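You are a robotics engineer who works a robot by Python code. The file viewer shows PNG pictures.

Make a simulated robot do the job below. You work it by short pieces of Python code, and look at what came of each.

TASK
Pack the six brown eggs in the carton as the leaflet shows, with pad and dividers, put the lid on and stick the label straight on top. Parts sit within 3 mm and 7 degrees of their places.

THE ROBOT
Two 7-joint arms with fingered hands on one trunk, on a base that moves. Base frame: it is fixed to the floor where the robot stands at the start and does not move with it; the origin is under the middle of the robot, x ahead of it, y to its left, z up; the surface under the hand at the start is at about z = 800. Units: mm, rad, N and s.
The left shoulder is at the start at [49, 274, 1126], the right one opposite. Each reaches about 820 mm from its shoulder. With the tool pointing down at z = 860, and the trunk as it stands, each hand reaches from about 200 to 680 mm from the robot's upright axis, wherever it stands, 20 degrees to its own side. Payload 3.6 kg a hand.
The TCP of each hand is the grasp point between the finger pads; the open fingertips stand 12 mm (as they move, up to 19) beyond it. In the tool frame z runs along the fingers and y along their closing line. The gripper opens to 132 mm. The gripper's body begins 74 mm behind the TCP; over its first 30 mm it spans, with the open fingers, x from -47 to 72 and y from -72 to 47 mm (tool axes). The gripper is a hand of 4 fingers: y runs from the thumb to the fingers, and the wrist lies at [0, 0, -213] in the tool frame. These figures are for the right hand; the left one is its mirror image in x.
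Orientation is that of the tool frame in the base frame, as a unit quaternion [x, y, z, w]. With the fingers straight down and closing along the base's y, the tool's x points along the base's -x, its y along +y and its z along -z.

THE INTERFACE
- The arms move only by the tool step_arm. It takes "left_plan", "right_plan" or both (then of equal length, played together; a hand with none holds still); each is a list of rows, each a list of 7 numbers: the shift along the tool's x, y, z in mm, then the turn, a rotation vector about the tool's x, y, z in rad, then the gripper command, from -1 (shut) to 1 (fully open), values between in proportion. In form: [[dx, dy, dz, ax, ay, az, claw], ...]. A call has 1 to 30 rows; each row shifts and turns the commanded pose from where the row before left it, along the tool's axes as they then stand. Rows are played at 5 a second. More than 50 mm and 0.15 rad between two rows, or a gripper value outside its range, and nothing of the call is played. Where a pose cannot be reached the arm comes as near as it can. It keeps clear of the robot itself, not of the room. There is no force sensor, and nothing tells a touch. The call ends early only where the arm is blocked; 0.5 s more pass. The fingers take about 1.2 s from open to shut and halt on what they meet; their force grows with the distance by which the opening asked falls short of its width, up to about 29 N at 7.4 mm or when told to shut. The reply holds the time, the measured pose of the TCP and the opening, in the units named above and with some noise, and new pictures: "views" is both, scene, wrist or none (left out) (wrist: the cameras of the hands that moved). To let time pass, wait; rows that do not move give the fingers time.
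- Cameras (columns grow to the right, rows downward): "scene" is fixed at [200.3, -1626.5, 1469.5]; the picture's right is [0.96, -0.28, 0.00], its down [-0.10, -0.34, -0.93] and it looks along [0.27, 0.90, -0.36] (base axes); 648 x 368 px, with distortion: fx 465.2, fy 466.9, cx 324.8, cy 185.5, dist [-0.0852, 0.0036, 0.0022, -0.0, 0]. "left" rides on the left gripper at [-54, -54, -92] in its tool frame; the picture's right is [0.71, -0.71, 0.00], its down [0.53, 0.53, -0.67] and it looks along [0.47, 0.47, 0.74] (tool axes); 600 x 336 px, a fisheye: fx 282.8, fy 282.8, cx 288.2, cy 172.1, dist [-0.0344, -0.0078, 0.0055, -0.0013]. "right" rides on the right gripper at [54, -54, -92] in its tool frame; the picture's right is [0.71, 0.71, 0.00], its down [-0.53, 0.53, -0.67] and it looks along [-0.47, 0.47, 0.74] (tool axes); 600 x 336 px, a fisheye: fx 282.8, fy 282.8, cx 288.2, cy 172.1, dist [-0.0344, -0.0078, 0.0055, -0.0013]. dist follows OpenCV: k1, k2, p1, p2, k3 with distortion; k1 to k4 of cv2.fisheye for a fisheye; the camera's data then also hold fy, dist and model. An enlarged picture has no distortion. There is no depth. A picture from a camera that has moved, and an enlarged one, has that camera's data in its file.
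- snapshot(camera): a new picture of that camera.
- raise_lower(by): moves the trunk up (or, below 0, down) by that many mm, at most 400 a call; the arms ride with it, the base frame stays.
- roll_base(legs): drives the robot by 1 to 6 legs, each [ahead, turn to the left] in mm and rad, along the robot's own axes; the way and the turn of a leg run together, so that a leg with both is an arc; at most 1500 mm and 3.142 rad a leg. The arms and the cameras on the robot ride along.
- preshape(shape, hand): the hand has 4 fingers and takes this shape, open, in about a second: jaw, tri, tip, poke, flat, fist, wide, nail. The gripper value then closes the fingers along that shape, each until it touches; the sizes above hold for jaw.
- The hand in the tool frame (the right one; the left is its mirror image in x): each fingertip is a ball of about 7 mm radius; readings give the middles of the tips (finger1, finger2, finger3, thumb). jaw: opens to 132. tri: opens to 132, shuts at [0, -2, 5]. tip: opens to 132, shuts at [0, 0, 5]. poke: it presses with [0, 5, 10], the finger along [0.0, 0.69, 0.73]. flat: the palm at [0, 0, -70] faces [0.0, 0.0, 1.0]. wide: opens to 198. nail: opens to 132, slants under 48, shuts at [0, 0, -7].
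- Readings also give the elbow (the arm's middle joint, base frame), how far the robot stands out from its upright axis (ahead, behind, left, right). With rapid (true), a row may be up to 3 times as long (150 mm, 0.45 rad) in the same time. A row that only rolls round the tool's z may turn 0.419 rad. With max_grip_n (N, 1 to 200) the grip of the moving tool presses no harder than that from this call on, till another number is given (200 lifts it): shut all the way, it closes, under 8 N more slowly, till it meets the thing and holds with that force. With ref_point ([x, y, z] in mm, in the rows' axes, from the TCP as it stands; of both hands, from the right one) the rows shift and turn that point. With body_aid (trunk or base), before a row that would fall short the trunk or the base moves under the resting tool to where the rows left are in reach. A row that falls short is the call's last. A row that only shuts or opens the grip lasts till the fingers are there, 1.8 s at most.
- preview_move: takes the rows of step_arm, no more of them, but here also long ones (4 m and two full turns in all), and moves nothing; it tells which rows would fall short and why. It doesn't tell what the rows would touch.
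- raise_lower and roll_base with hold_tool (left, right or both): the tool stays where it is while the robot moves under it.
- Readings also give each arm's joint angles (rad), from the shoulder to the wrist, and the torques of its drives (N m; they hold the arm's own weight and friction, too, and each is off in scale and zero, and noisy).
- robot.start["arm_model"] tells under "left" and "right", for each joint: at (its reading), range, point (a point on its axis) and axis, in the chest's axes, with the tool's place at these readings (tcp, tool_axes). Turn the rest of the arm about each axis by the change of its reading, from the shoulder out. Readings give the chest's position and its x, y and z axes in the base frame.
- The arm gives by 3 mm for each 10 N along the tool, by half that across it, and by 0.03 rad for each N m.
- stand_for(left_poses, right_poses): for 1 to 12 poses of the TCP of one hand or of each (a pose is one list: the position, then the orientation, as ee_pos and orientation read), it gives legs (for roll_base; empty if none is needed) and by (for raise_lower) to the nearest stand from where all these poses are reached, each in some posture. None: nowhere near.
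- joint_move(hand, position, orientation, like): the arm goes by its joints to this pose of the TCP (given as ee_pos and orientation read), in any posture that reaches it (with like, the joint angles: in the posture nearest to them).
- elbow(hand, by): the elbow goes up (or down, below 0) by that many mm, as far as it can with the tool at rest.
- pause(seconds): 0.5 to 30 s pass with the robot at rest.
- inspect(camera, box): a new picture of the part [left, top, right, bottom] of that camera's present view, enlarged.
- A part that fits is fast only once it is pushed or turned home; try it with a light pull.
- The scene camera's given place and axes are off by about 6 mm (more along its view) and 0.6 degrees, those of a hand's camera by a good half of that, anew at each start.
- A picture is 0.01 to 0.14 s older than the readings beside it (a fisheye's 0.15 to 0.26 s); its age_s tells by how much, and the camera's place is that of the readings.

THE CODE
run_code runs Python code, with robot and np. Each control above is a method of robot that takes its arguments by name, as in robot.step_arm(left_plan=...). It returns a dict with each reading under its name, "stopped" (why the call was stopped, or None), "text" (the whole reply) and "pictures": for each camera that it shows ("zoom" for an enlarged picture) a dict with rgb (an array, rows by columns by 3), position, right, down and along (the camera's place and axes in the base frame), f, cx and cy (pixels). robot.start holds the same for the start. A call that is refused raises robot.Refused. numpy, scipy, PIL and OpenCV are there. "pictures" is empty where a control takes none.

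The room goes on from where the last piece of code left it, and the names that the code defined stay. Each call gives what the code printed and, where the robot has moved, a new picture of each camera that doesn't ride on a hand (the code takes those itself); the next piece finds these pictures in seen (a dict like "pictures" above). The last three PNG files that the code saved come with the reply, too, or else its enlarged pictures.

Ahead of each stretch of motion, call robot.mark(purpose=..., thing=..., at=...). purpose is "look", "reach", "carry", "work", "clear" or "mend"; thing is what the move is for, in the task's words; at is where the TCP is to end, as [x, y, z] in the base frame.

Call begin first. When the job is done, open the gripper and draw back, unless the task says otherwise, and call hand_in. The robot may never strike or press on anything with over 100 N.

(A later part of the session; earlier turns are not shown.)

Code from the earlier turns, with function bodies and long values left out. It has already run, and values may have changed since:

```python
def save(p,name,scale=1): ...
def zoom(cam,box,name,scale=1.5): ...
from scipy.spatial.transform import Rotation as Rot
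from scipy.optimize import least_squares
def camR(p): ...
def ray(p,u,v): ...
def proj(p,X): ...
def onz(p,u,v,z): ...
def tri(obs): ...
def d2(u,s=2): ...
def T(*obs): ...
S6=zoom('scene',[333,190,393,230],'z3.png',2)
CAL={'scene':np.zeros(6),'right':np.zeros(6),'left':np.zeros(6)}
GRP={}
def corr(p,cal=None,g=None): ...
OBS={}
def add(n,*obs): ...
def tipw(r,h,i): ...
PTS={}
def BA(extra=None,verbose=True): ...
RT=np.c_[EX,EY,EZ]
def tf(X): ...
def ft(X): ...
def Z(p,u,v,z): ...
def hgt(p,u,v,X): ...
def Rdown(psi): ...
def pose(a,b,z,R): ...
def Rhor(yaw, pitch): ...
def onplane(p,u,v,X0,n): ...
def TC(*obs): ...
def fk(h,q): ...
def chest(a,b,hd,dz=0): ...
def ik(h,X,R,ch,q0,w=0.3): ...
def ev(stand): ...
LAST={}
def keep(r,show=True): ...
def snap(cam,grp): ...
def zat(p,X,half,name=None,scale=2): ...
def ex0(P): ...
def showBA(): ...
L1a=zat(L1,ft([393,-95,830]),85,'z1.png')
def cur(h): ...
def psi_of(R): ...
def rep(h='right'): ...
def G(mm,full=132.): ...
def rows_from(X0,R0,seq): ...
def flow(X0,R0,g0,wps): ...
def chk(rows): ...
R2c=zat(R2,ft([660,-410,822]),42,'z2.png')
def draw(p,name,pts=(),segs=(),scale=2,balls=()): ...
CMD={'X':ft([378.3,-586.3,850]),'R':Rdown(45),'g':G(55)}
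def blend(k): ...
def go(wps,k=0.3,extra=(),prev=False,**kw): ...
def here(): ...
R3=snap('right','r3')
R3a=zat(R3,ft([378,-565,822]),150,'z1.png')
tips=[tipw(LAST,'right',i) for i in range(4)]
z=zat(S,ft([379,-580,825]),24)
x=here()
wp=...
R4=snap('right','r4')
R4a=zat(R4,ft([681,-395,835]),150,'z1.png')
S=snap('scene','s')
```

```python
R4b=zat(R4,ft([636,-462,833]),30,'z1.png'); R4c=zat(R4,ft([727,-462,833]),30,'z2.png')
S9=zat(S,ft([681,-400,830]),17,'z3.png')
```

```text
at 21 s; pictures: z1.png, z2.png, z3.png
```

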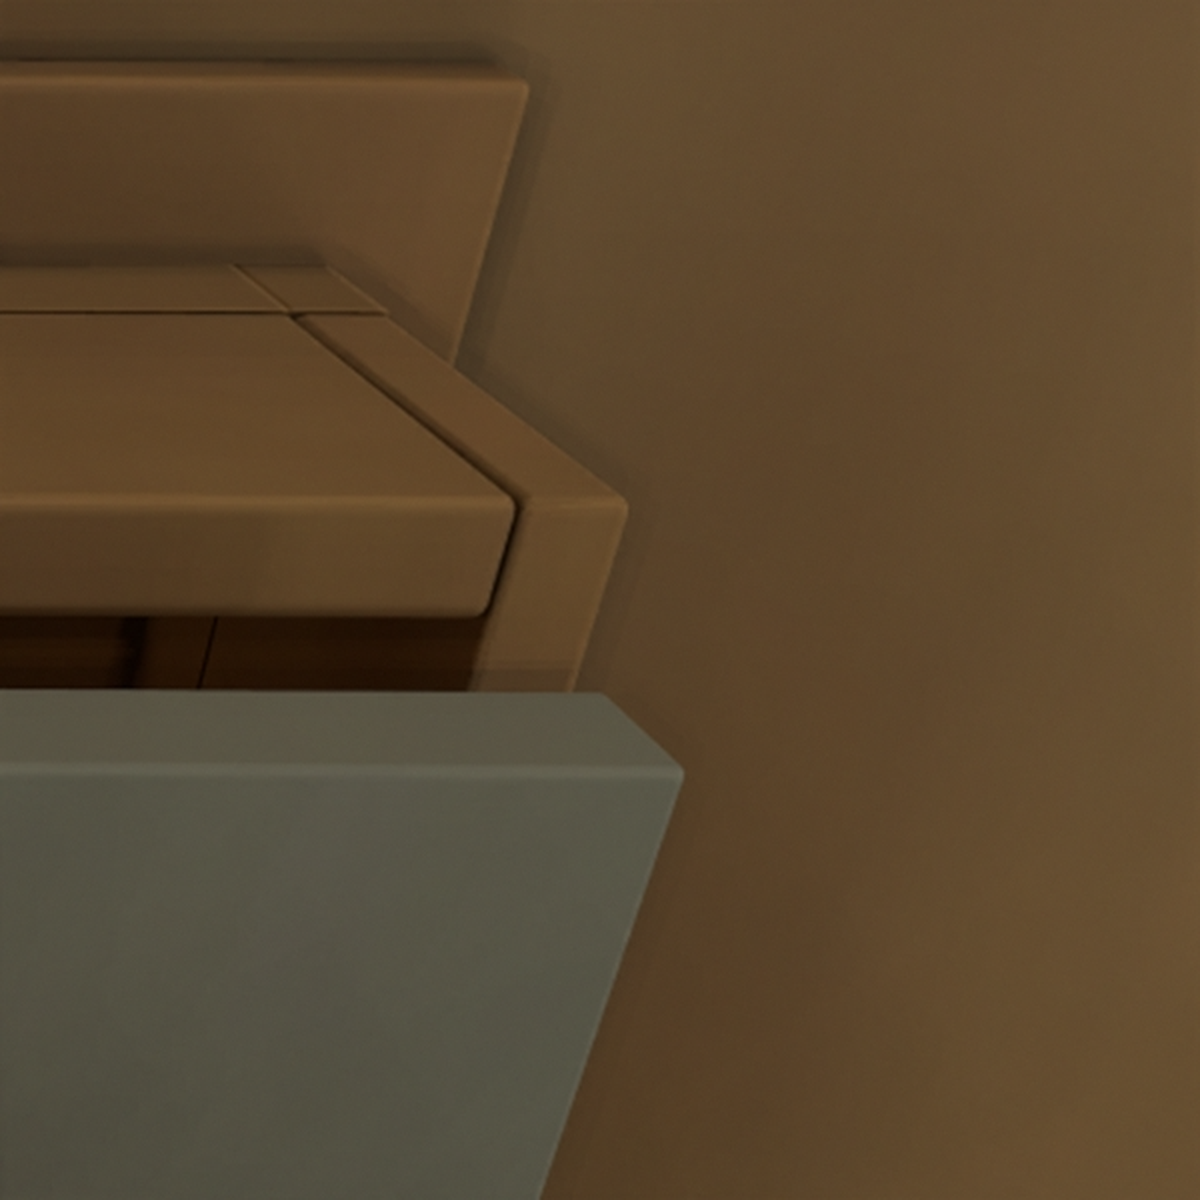

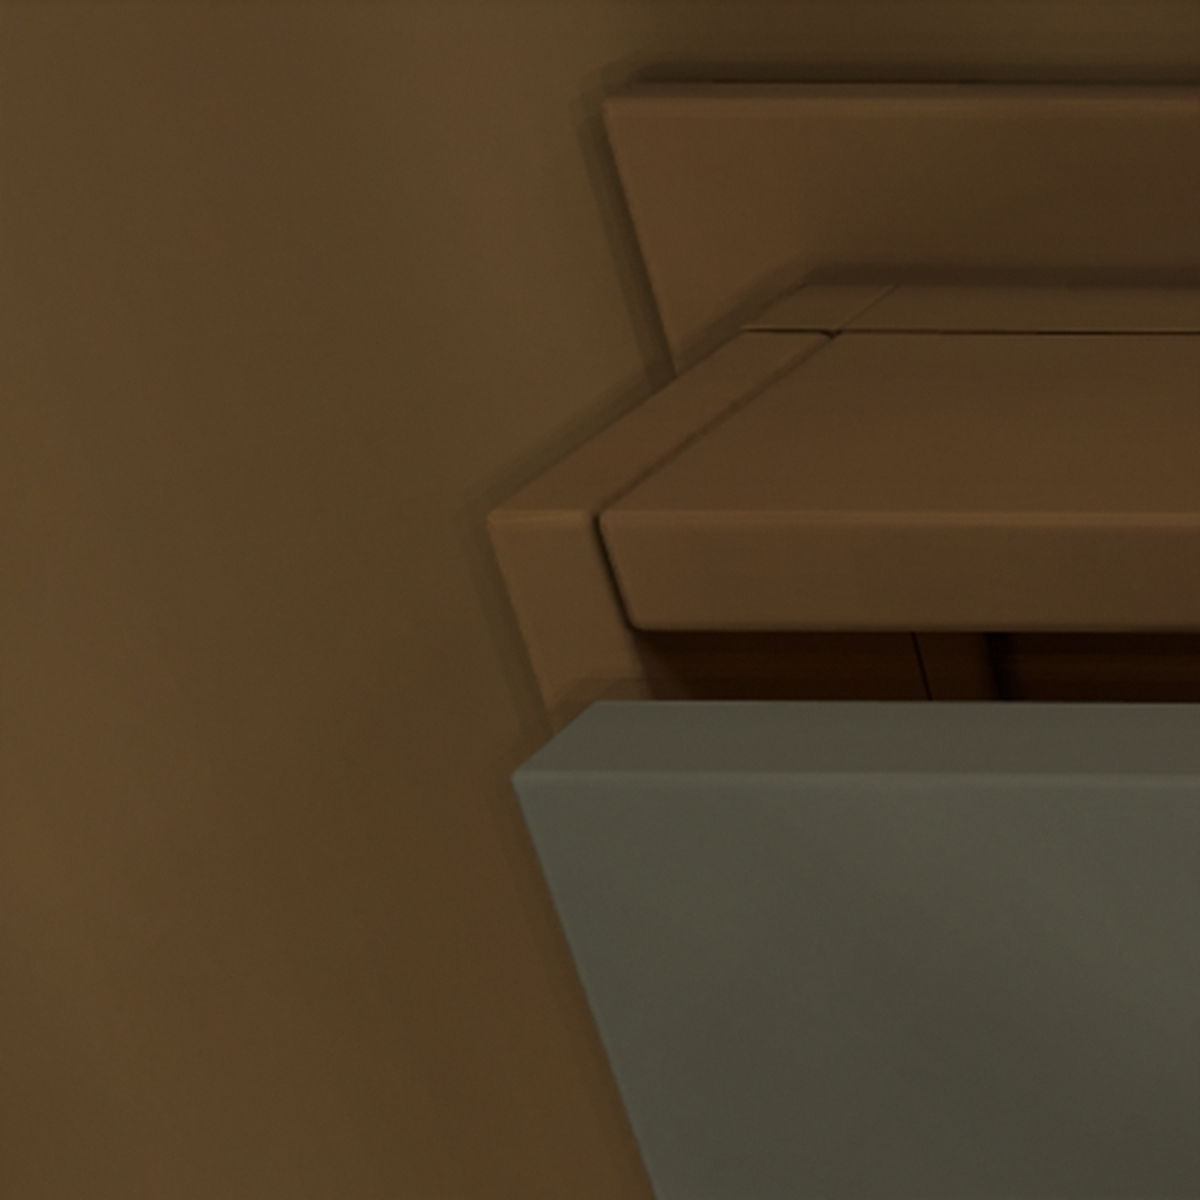

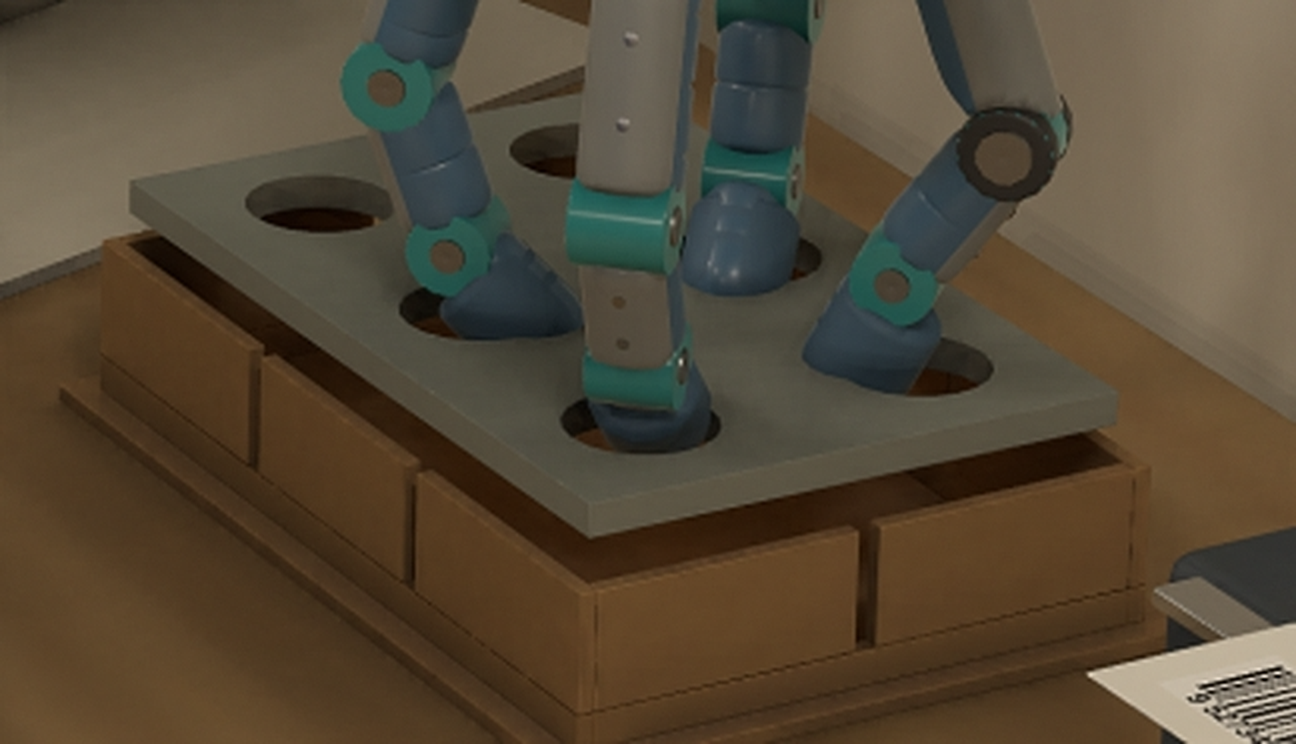

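```python
OBS['c0']=[o for o in OBS['c0'] if o[0] is not R2c]; add('c0',(R2c,668,391),(R4b,630,501),(S9,584,590)); add('c1',(R4c,485,515),(S9,1151,466)); add('c0l',(R4b,388,313),(S9,579,713))
add('c1l',(R4c,743,329),(R2c,193,288),(S6,1089,497)); add('fl0',(R4b,529,82),(S6,596,658),(R2c,793,243)); add('fl1',(R4c,604,97),(R2c,176,241))
add('c3',(S6,203,207),(S9,104,243))if False else None
OBS['tray1']=[o for o in OBS['tray1'] if o[0] is not L1a]
BA(ex0,False)
print(CAL,GRP['r4'])
for n in OBS:
    if n[0] in 'cf': print(n,tf(PTS[n]),[round(float(np.linalg.norm(proj(corr(p),PTS[n])[0]-[u,v])),1) for p,u,v in OBS[n]])
def body(x,loc): return ft(x[:3])+RT@Rot.from_rotvec(np.array(x[3:6])/1000).apply(np.array(loc,float))
def fit(x0,pts,lines=(),prior=None,show=True):
    """pts: (pic,u,v,local or fn(x)); lines: (pic,u,v,locA,locB)"""
    cc={}
    for o in list(pts)+list(lines): cc[id(o[0])]=corr(o[0])
    def W(x,l): return body(x,l(x) if callable(l) else l)
    def f(x):
        r=[]
        for p,u,v,l in pts: r+=list(proj(cc[id(p)],W(x,l))[0]-[d2(u),d2(v)])
        for p,u,v,la,lb in lines:
            o,d=ray(cc[id(p)],d2(u),d2(v)); n=np.cross(W(x,la)-o,W(x,lb)-o); r.append(p['f']*(n@d)/np.linalg.norm(n))
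        if prior: r+=list(prior(x))
        return np.array(r)
    s=least_squares(f,np.array(x0,float),loss='soft_l1')
    if show: print('fit',s.x,'\n res',f(s.x).round(1),'\n sd',np.sqrt(np.diag(np.linalg.pinv(s.jac.T@s.jac))))
    return s.x
def C(sa,sb,sz): return lambda x:[sa*x[6]/2,sb*x[7]/2,-sz*x[8]]
xp=fit([681,-392,840,0,0,0,92.6,141,5],
 [(R4b,686,770,C(-1,-1,0)),(R4b,604,693,C(-1,-1,1)),(R4c,511,775,C(1,-1,0)),(R4c,595,701,C(1,-1,1)),(S9,589,505,C(-1,-1,0)),(S9,589,539,C(-1,-1,1)),(S9,1117,393,C(1,-1,0)),(S9,130,181,C(-1,1,0)),(S9,131,212,C(-1,1,1))],
 [(R4b,541,1198,C(-1,-1,0),C(-1,1,0)),(R4c,656,1198,C(1,-1,0),C(1,1,0)),(R4a,345,728,C(1,-1,0),C(1,1,0)),(R4a,860,725,C(-1,-1,0),C(-1,1,0)),(R4a,430,836,C(-1,1,0),C(1,1,0)),(R4a,770,840,C(-1,1,0),C(1,1,0))],
 prior=lambda x:[(x[6]-92.7)/.2,(x[7]-141)/.3,(x[8]-5)/.3])
zt=(PTS['c0'][2]+PTS['c1'][2])/2
print('inner',tf(Z(R4b,484,617,zt)),tf(Z(R4c,637,631,zt)),'c3',tf(Z(S9,104,243,zt)),tf(Z(S6,203,207,zt)),'slot',tf(Z(R4a,576,100,zt)),tf(Z(R4a,606,100,zt)))
```

```text
{'scene': array([-2.68,  0.33, -0.76, -6.89,  2.79,  3.39]), 'right': array([ -0.56,  -4.22,   3.99, -14.67,   4.33,   0.53]), 'left': array([-1.74,  0.04, -0.19,  1.37, -0.82, -1.44])} [-0.24 -0.44  0.1  -0.22  0.37 -0.56]
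fl3 [ 626.55 -312.22  801.72] [0.2, 0.3]
c0 [ 632.02 -465.97  828.05] [0.5, 1.6, 5.2, 0.1, 1.8]
c2 [ 732.69 -316.62  827.96] [0.4, 0.5]
c0l [ 631.99 -466.01  808.39] [0.0, 0.4, 0.7, 0.1, 0.4]
c2f [ 730.06 -319.77  802.24] [0.8, 0.4, 0.9]
c1 [ 732.29 -466.01  828.1 ] [0.4, 1.5, 0.2, 0.1, 0.1]
c1l [ 732.32 -466.05  808.11] [0.0, 0.1, 0.1]
fl0 [ 626.83 -470.83  801.52] [0.1, 0.2, 0.8]
fl1 [ 737.3  -471.04  801.66] [0.1, 0.6]
fit [ 681.14 -392.7   840.06   -5.74    7.06    0.87   93.32  141.23    5.51] 
 res [ 0.2 -0.4  0.2  0.3 -0.2  0.   0.4  0.4  0.7  0.   0.2  0.1  1.6 -0.4  1.4 -0.6  0.7 -0.1 -0.3  0.2  0.2 -1.5  0.1 -0.9  3.1  0.8  1.7] 
 sd [0.04 0.19 0.19 2.19 4.   1.38 0.21 0.37 0.09]
inner [ 634.97 -463.1   828.08] [ 729.21 -463.12  828.08] c3 [ 631.55 -318.02  828.08] [ 631.15 -318.15  828.08] slot [ 683.76 -464.81  828.08] [ 680.39 -464.82  828.08]
at 21 s; pictures: none, as the robot has not moved
```

```python
def rel(d,w=(0,0,0),n=3,g=None,**kw):
    R=Rot.from_rotvec(ft(w)/1000)*CMD['R']
    return go([(here()+np.array(d,float),R,CMD['g'] if g is None else g,n)],**kw)
rel([0.95,0.9,-5],[5.7,-7,-0.9],n=3,k=0)
print(LAST['right_fingertips'])
R5=snap('right','r5'); R5b=zat(R5,ft([636,-462,830]),30,'z1.png'); R5c=zat(R5,ft([727,-462,830]),30,'z2.png')
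S=snap('scene','s'); S10=zat(S,ft([681,-400,830]),17,'z3.png')
```

```text
dev [ 0.12 -0.05 -0.03] [-1.8  0.7  3.7]
right tcp [ 681.62 -415.12  840.7 ] psi 45.23 zaxis [    6.     2. -1000.] gap 33.5 q [1.049, 0.616, -0.918, 0.845, -1.967, 1.435, 1.129] el [ 405.75 -487.03 1104.5 ] t 21.9
[[24.2, 0.1, 5.2], [-0.7, 24.9, 5.6], [-24.2, 0.7, 4.4], [0.1, -22.5, 5.8]]
at 22 s; pictures: scene, z1.png, z2.png, z3.png
```

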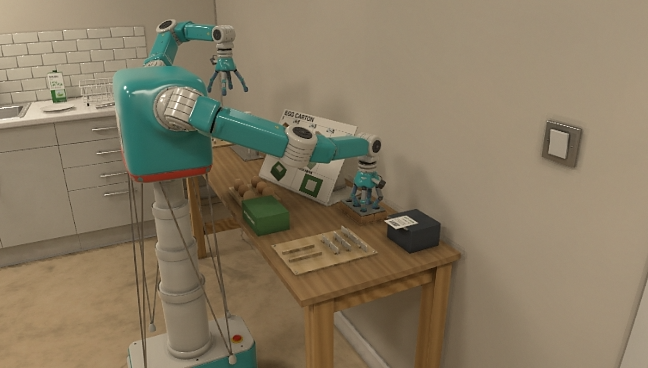

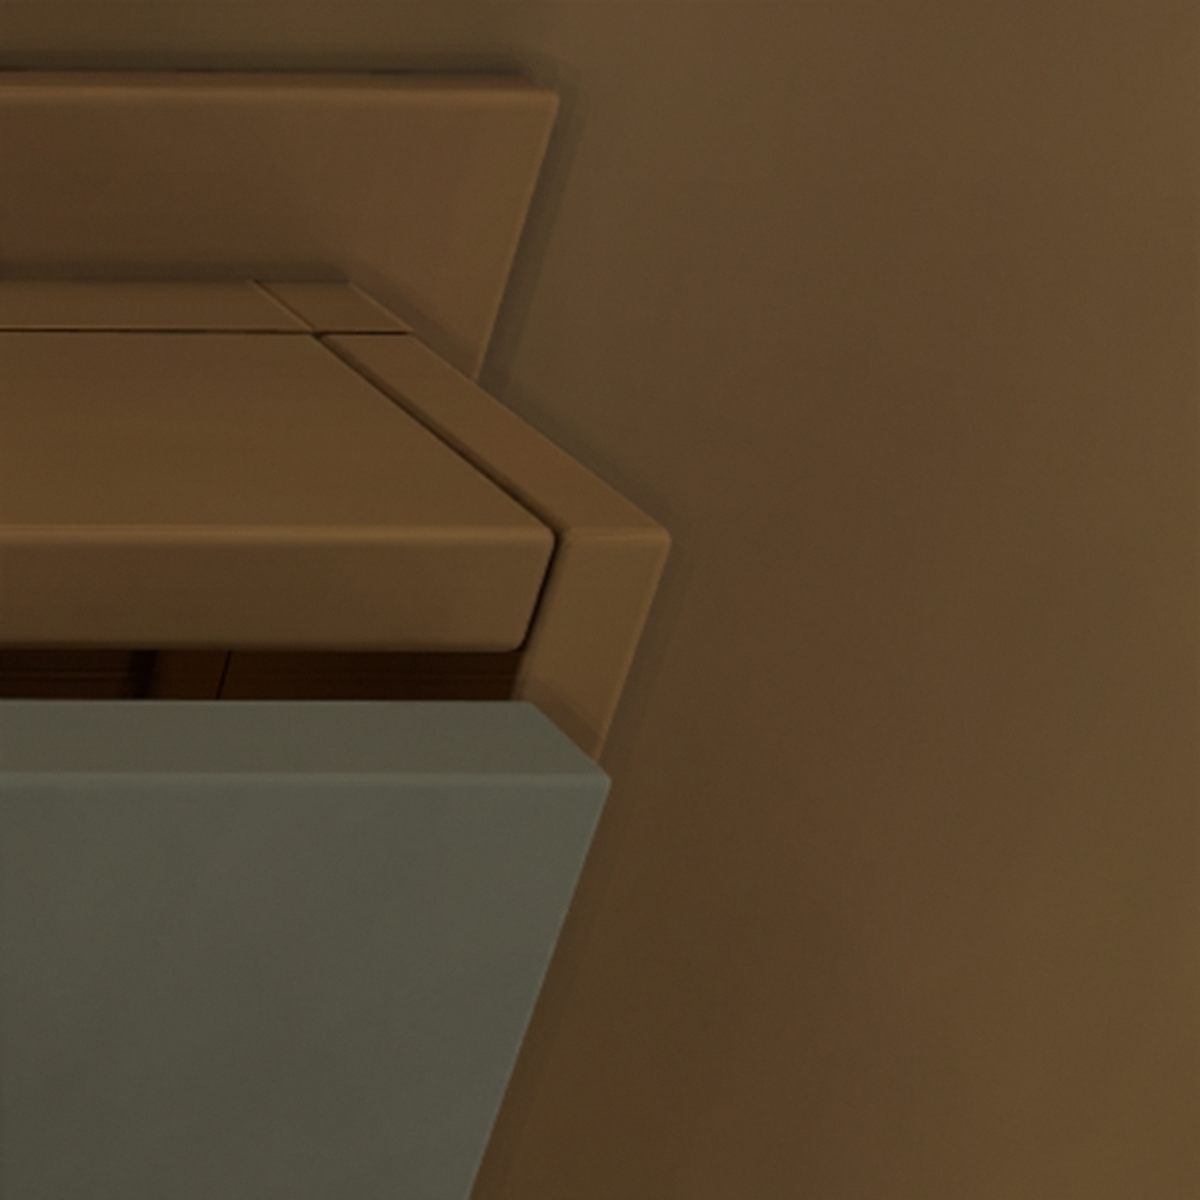

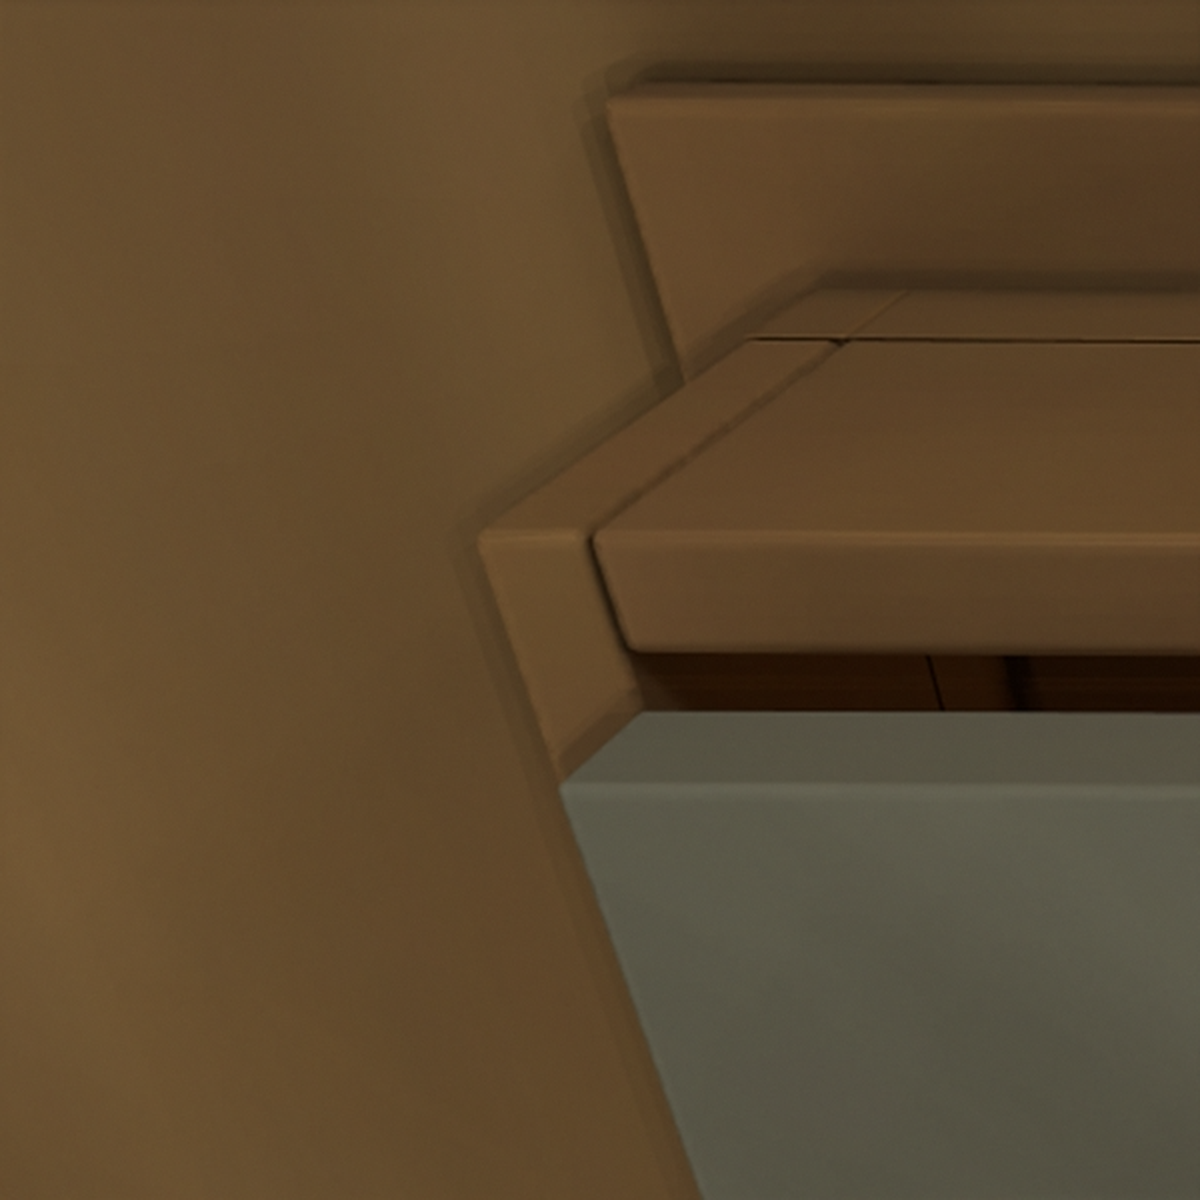

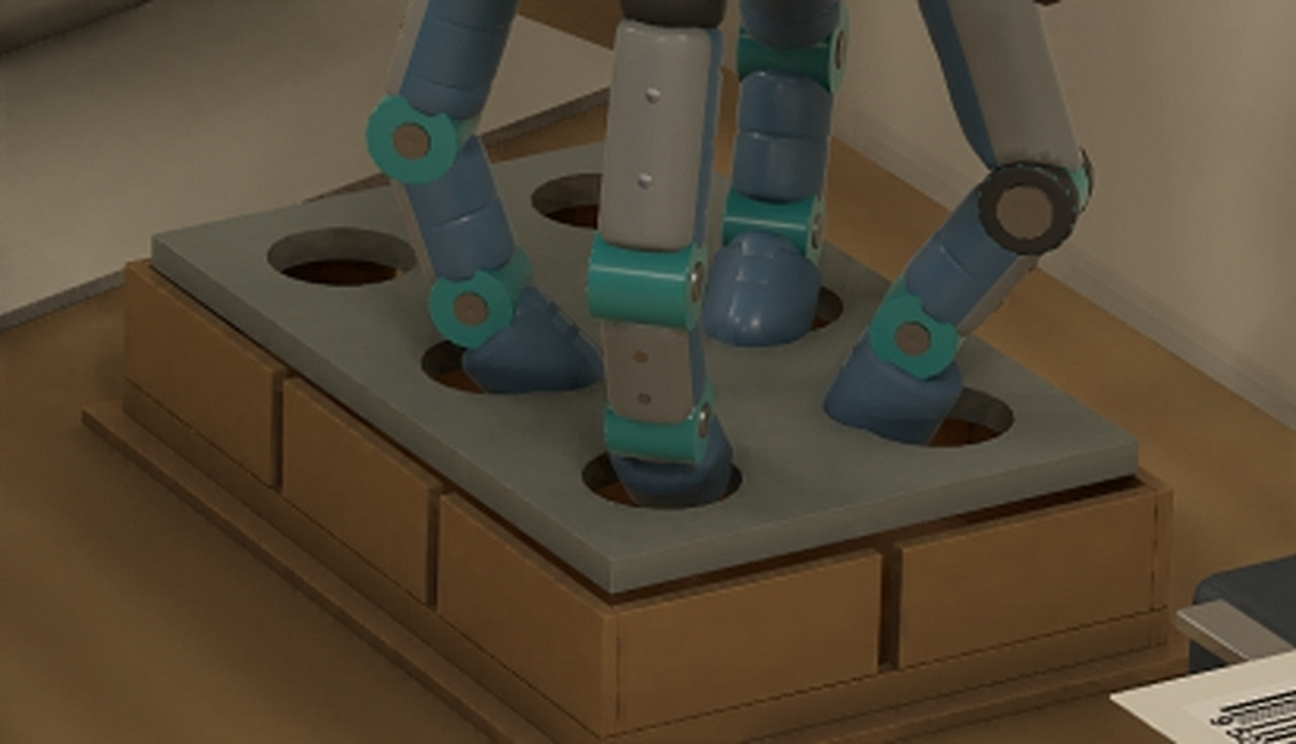

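```python
def localize(grp,obs):
    """fix this view's small pose error from known points: obs (pic,u,v,X)"""
    def f(g):
        r=[]
        for p,u,v,X in obs: r+=list((proj(corr(p,None,g),X)[0]-[d2(u),d2(v)])/1.0)
        return np.r_[r,g/[.5,.5,.5,1.5,1.5,1.5]]
    s=least_squares(f,np.zeros(6),loss='soft_l1'); GRP[grp]=s.x; print('loc',s.x,f(s.x)[:-6].round(1))
localize('r5',[(R5b,672,533,PTS['c0']),(R5b,413,332,PTS['c0l']),(R5b,559,95,PTS['fl0']),(R5c,476,534,PTS['c1']),(R5c,748,339,PTS['c1l']),(R5c,606,97,PTS['fl1'])])
xp=fit([682,-392,835,0,0,0,93.3,141.2,5.5],
 [(R5b,613,779,C(-1,-1,0)),(R5b,531,701,C(-1,-1,1)),(R5c,558,788,C(1,-1,0)),(R5c,641,711,C(1,-1,1)),(S10,611,561,C(-1,-1,0)),(S10,611,594,C(-1,-1,1)),(S10,1139,441,C(1,-1,0)),(S10,152,236,C(-1,1,0)),(S10,153,267,C(-1,1,1))],
 [(R5b,469,1198,C(-1,-1,0),C(-1,1,0)),(R5c,704,1198,C(1,-1,0),C(1,1,0))],
 prior=lambda x:[(x[6]-93.3)/.1,(x[7]-141.2)/.2,(x[8]-5.5)/.1])
print([tf(body(xp,C(a,b,1)(xp))) for a,b in [(-1,-1),(1,-1),(1,1),(-1,1)]])
print('inner',tf(Z(R5b,523,652,zt)),tf(Z(R5c,631,653,zt)),tf(PTS['c2f']))
```

```text
loc [ 0.15 -1.33  0.63 -0.41  0.66 -0.63] [ 0.  -0.   0.2  0.4 -0.2 -0.2 -1.   0.3  0.3 -0.9  0.5  0.2]
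fit [ 681.65 -391.68  834.8   -10.46   -6.17    0.2    93.4   141.3     5.54] 
 res [ 0.1 -0.4  0.2  0.1  0.5 -0.2  0.1  0.4  0.  -1.2 -0.3 -0.6  0.9 -1.5  1.3 -0.2  0.9  0.3 -0.6 -0.2  1.   0.5  0.4] 
 sd [0.04 0.12 0.19 2.23 5.   1.71 0.15 0.23 0.07]
[array([ 635.  , -462.39,  829.71]), array([ 728.4 , -462.37,  830.28]), array([ 728.37, -321.08,  828.8 ]), array([ 634.97, -321.1 ,  828.23])]
inner [ 634.88 -463.11  828.08] [ 729.23 -463.15  828.08] [ 730.06 -319.77  802.24]
at 22 s; pictures: none, as the robot has not moved
```

```python
rel([0.35,0,-6],[6,0,0],n=4,k=0)
R6=snap('right','r6'); R6a=zat(R6,ft([681,-395,825]),150,'z1.png')
S=snap('scene','s'); S11=zat(S,ft([681,-400,830]),17,'z3.png')
```

```text
dev [ 0.58  1.13 -0.43] [-2.8 -1.9  1. ]
right tcp [ 682.44 -413.94  834.3 ] psi 45.08 zaxis [    8.     7. -1000.] gap 33.5 q [1.042, 0.609, -0.918, 0.829, -1.965, 1.417, 1.119] el [ 405.12 -483.68 1100.  ] t 23.2
at 23 s; pictures: scene, z1.png, z3.png
```

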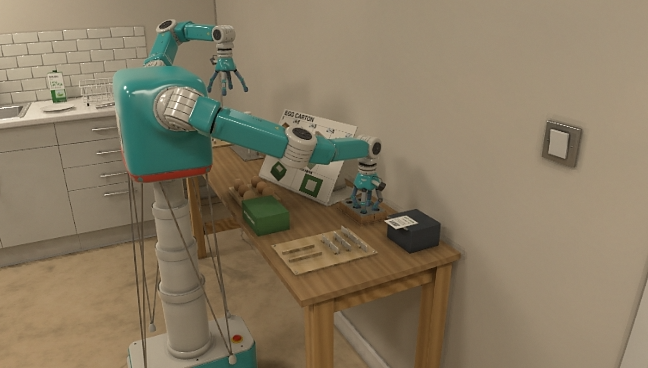

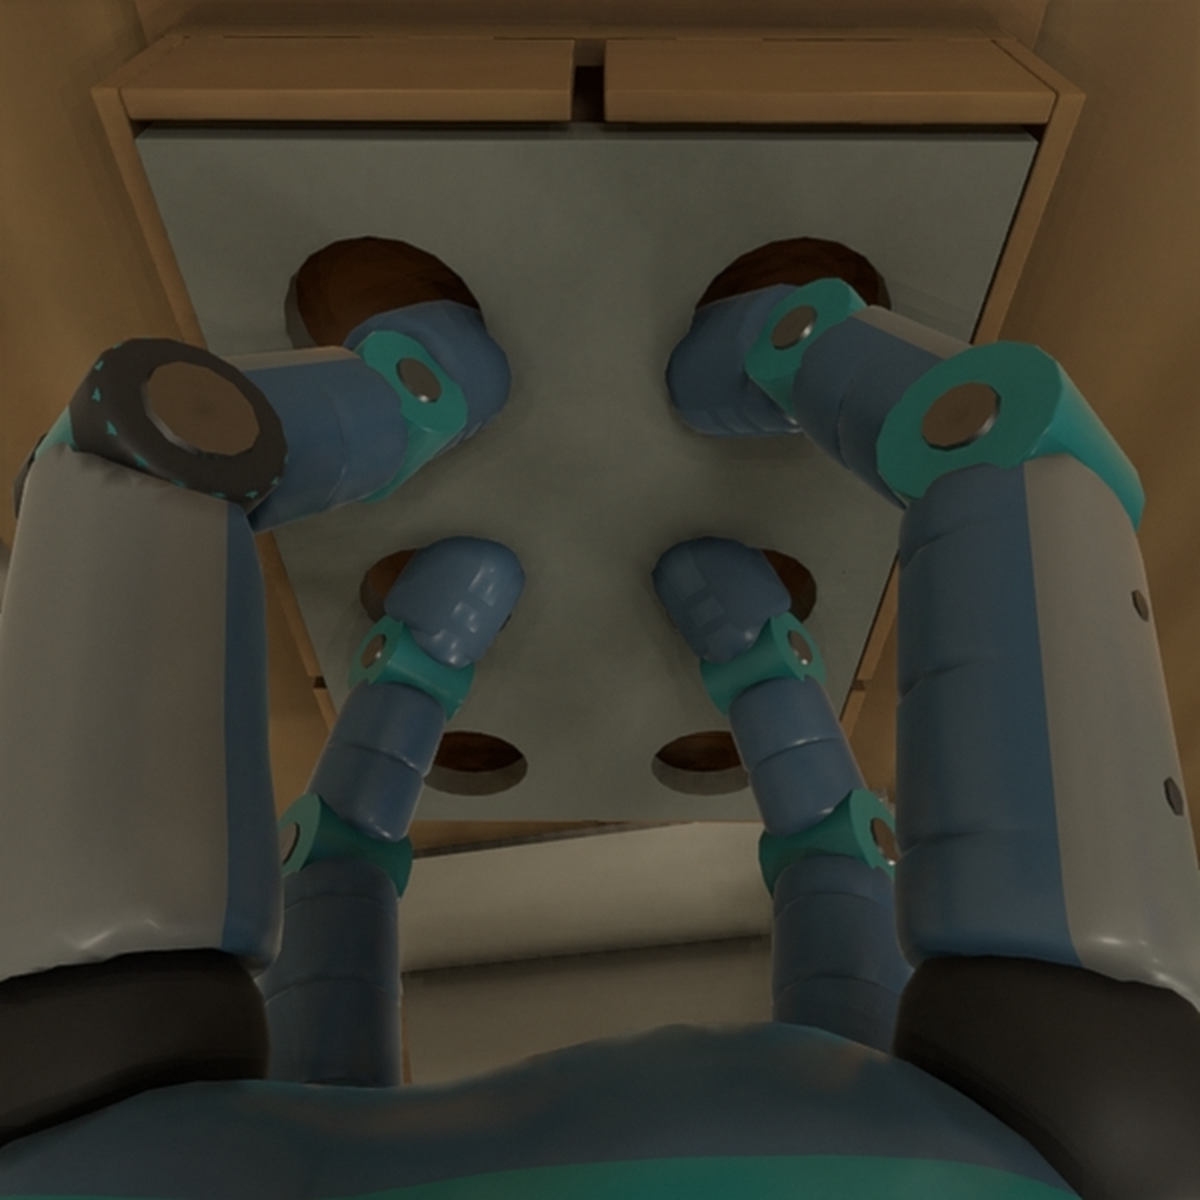

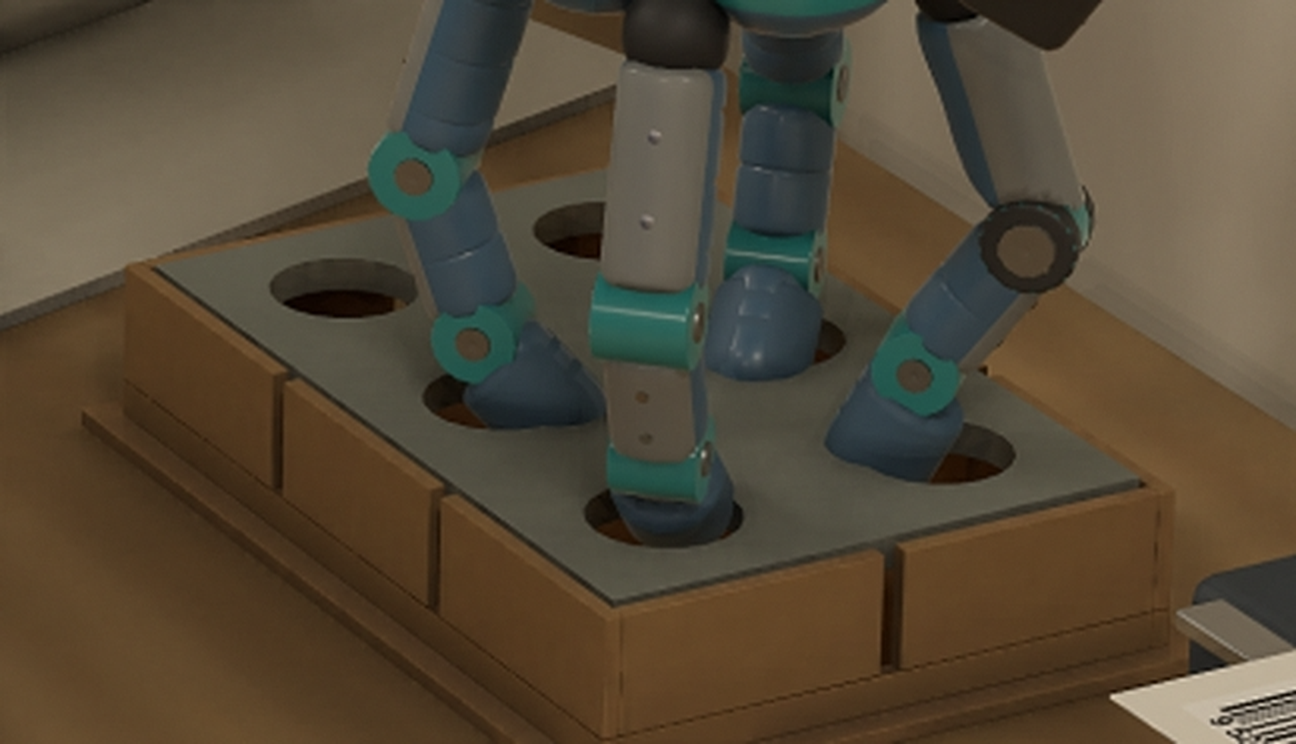

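```python
x=here()
go([([x[0],x[1],815.8],CMD['R'],-1,6)],k=0)
robot.mark(purpose='clear',thing='pad',at=[float(v) for v in ft([x[0],x[1],880])])
go([],extra=[G(54)],k=0); print(LAST['right_fingertips'])
R7=snap('right','r7'); R7a=zat(R7,ft([681,-395,810]),150,'z1.png')
S=snap('scene','s'); S12=zat(S,ft([681,-400,830]),20,'z3.png')
```

```text
dev [ 0.64 -0.3   0.9 ] [-3.4 -0.   1. ]
right tcp [ 682.49 -415.37  816.7 ] psi 45.08 zaxis [    6.     6. -1000.] gap 34.3 q [1.037, 0.572, -0.927, 0.756, -1.969, 1.375, 1.086] el [ 406.82 -475.14 1094.4 ] t 24.9
dev [0.49 0.03 1.  ] [-3.4 -0.   1. ]
right tcp [ 682.35 -415.04  816.8 ] psi 45.08 zaxis [    6.     6. -1000.] gap 55.9 q [1.037, 0.572, -0.927, 0.757, -1.969, 1.375, 1.086] el [ 406.82 -475.14 1094.4 ] t 26.4
[[34.0, -0.3, 4.9], [-0.2, 34.9, 5.7], [-33.2, -0.5, 4.9], [-0.2, -33.3, 4.9]]
at 26 s; pictures: scene, z1.png, z3.png
```

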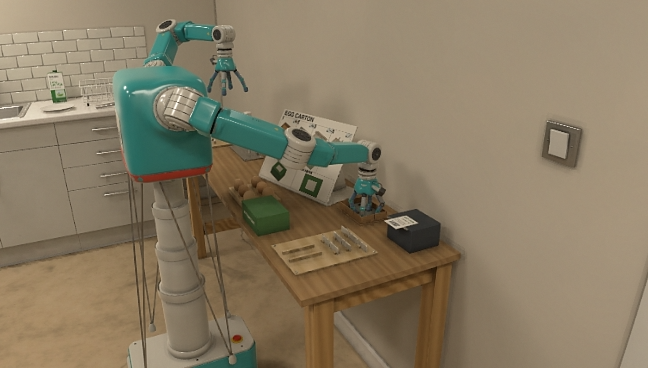

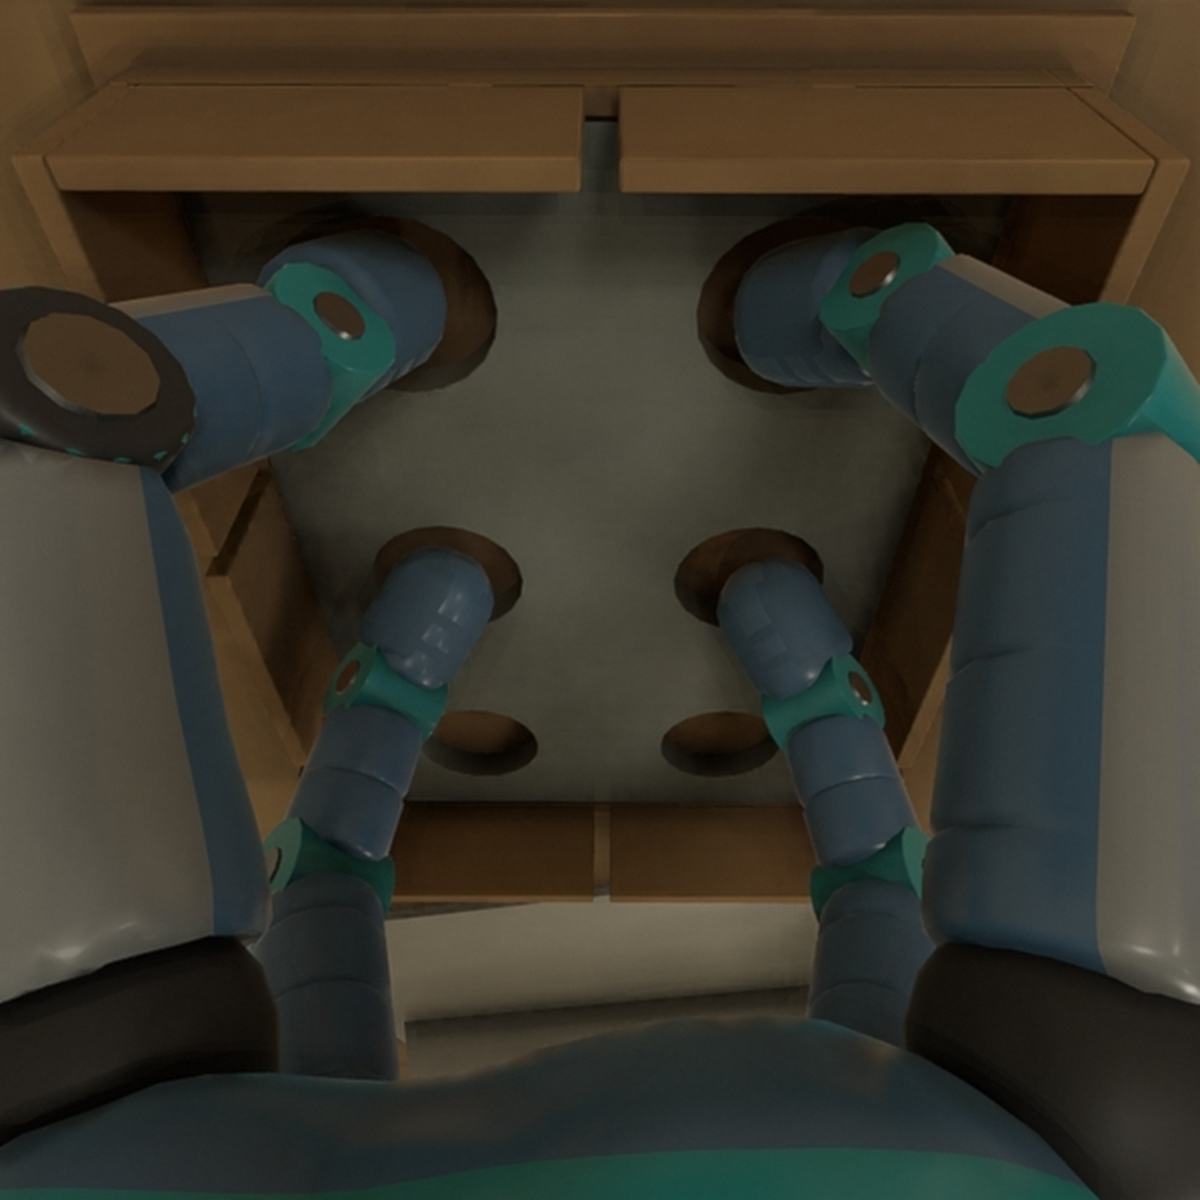

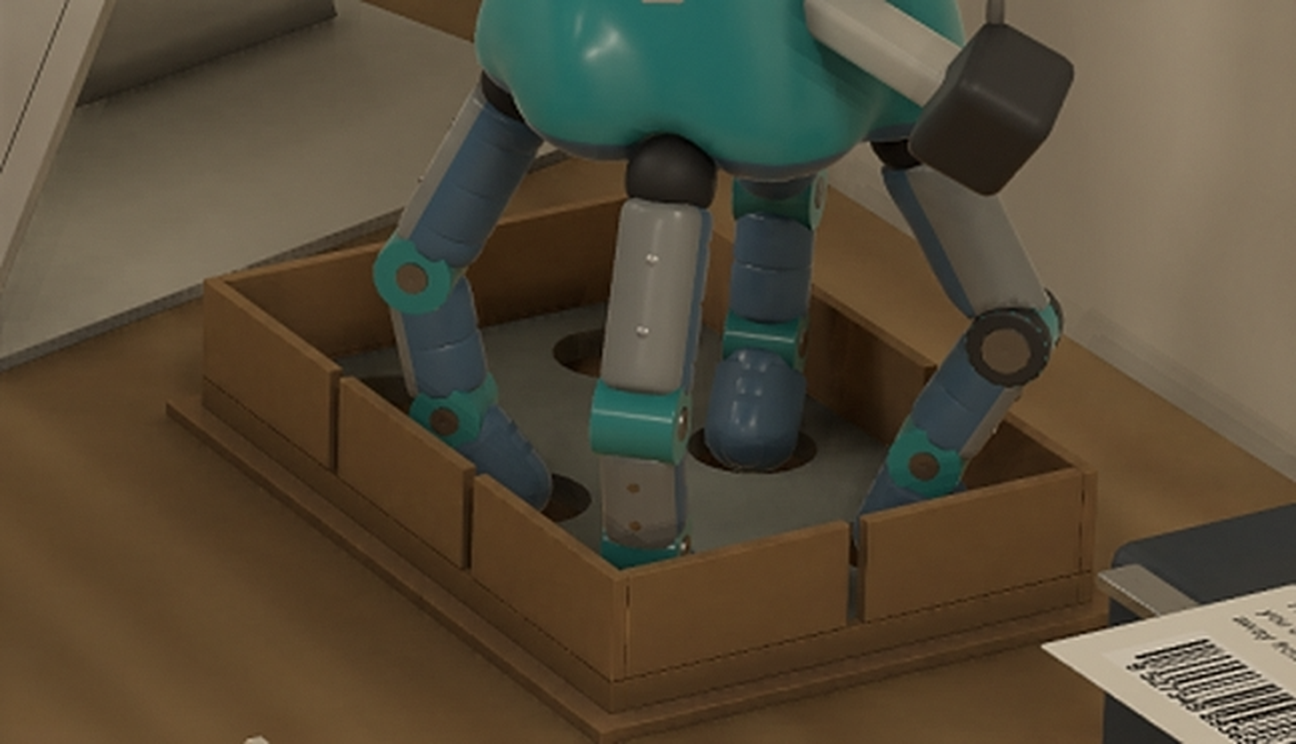

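```python
localize('r7',[(R7a,1188,162,PTS['c0']),(R7a,12,157,PTS['c1']),(R7a,1134,15,PTS['fl0']),(R7a,74,11,PTS['fl1'])])
print('slots near',tf(Z(R7a,581,191,zt)),tf(Z(R7a,620,191,zt)),'far',tf(Z(R7a,593,898,zt)),tf(Z(R7a,610,898,zt)))
R7b=zat(R7,ft([682,-319,820]),28,'z1.png')
for n in ('d1a','d1b','d2a','d2b','d3a','d3b'): print(n,tf(PTS[n]))
d3=tf((PTS['d3a']+PTS['d3b'])/2); x=here()
robot.mark(purpose='reach',thing='long divider',at=[float(v) for v in ft([d3[0],d3[1],825])])
wp=[([x[0],x[1],850],Rdown(45),G(54),4),([640,-462,868],Rdown(45),G(42),3),([d3[0]+3,d3[1]+3,858],Rdown(45),G(28),5),([d3[0],d3[1],845],Rdown(45),G(26),2),([d3[0],d3[1],825],Rdown(45),G(26),4)]
s=go(wp,prev=True); print(np.array([tf(q[0]) for q in s]))
```

```text
loc [ 0.84 -1.11  1.12 -0.19 -0.21 -2.24] [ 0.1  0.   0.1 -0.6  0.3  1.4 -1.5 -0.3]
slots near [ 683.86 -463.23  828.08] [ 680.45 -463.24  828.08] far [ 683.82 -317.68  828.08] [ 680.35 -317.72  828.08]
d1a [ 469.44 -611.44  825.02]
d1b [ 469.24 -511.13  824.93]
d2a [ 509.6  -611.42  825.08]
d2b [ 509.19 -511.11  824.97]
d3a [ 549.61 -635.33  824.7 ]
d3b [ 549.16 -487.85  825.04]
rows 18 max step 33.1 max turn 0.004
every row is in reach
right fingertips at the last pose, as now bent (base frame): [[619.0, -486.0, 820.0], [610.0, -438.0, 820.0], [658.0, -430.0, 820.0], [666.0, -477.0, 820.0]]
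[[ 681.86 -415.07  822.08]
 [ 681.86 -415.07  831.4 ]
 [ 681.86 -415.07  841.47]
 [ 681.86 -415.07  850.  ]
 [ 674.43 -423.43  857.77]
 [ 657.69 -442.22  864.89]
 [ 640.   -462.    868.  ]
 [ 621.43 -482.62  867.49]
 [ 599.26 -507.15  866.07]
 [ 577.61 -531.03  863.9 ]
 [ 560.61 -549.7   861.16]
 [ 552.38 -558.59  858.  ]
 [ 550.27 -560.71  852.11]
 [ 549.38 -561.59  845.  ]
 [ 549.38 -561.59  838.84]
 [ 549.38 -561.59  832.63]
 [ 549.38 -561.59  827.61]
 [ 549.38 -561.59  825.  ]]
at 26 s; pictures: scene, z1.png
```

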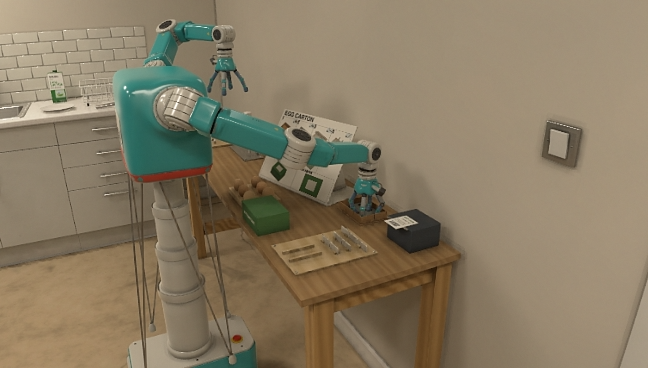

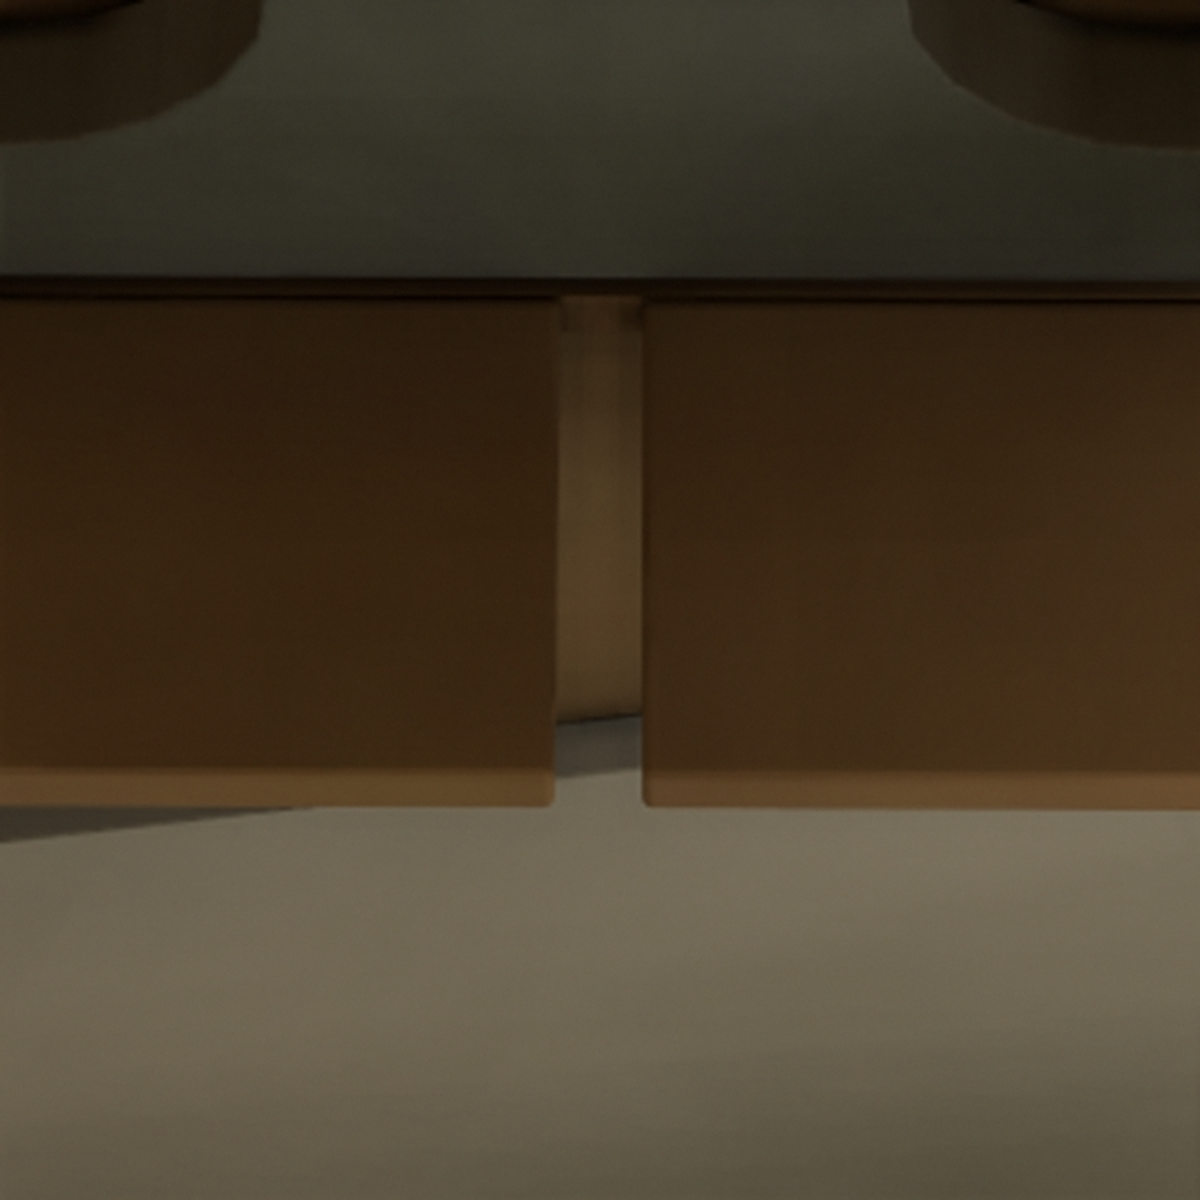

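```python
go(wp,k=0.3); print(LAST['right_fingertips'])
R8=snap('right','r8'); save(R8,'r.png',2); R8a=zat(R8,ft([549,-570,822]),150,'z1.png')
```

```text
dev [-0.28  0.47 -0.5 ] [ 0.6 -1.9  1.3]
right tcp [ 549.1  -561.12  824.5 ] psi 45.08 zaxis [    2.     1. -1000.] gap 26.7 q [0.642, 1.133, -0.822, 1.436, -1.857, 1.347, 1.141] el [ 276.29 -634.69 1111.5 ] t 30.3
[[20.5, 0.1, 5.9], [0.3, 19.1, 5.0], [-19.6, -0.1, 4.5], [-0.5, -20.5, 5.5]]
at 30 s; pictures: scene, r.png, z1.png
```

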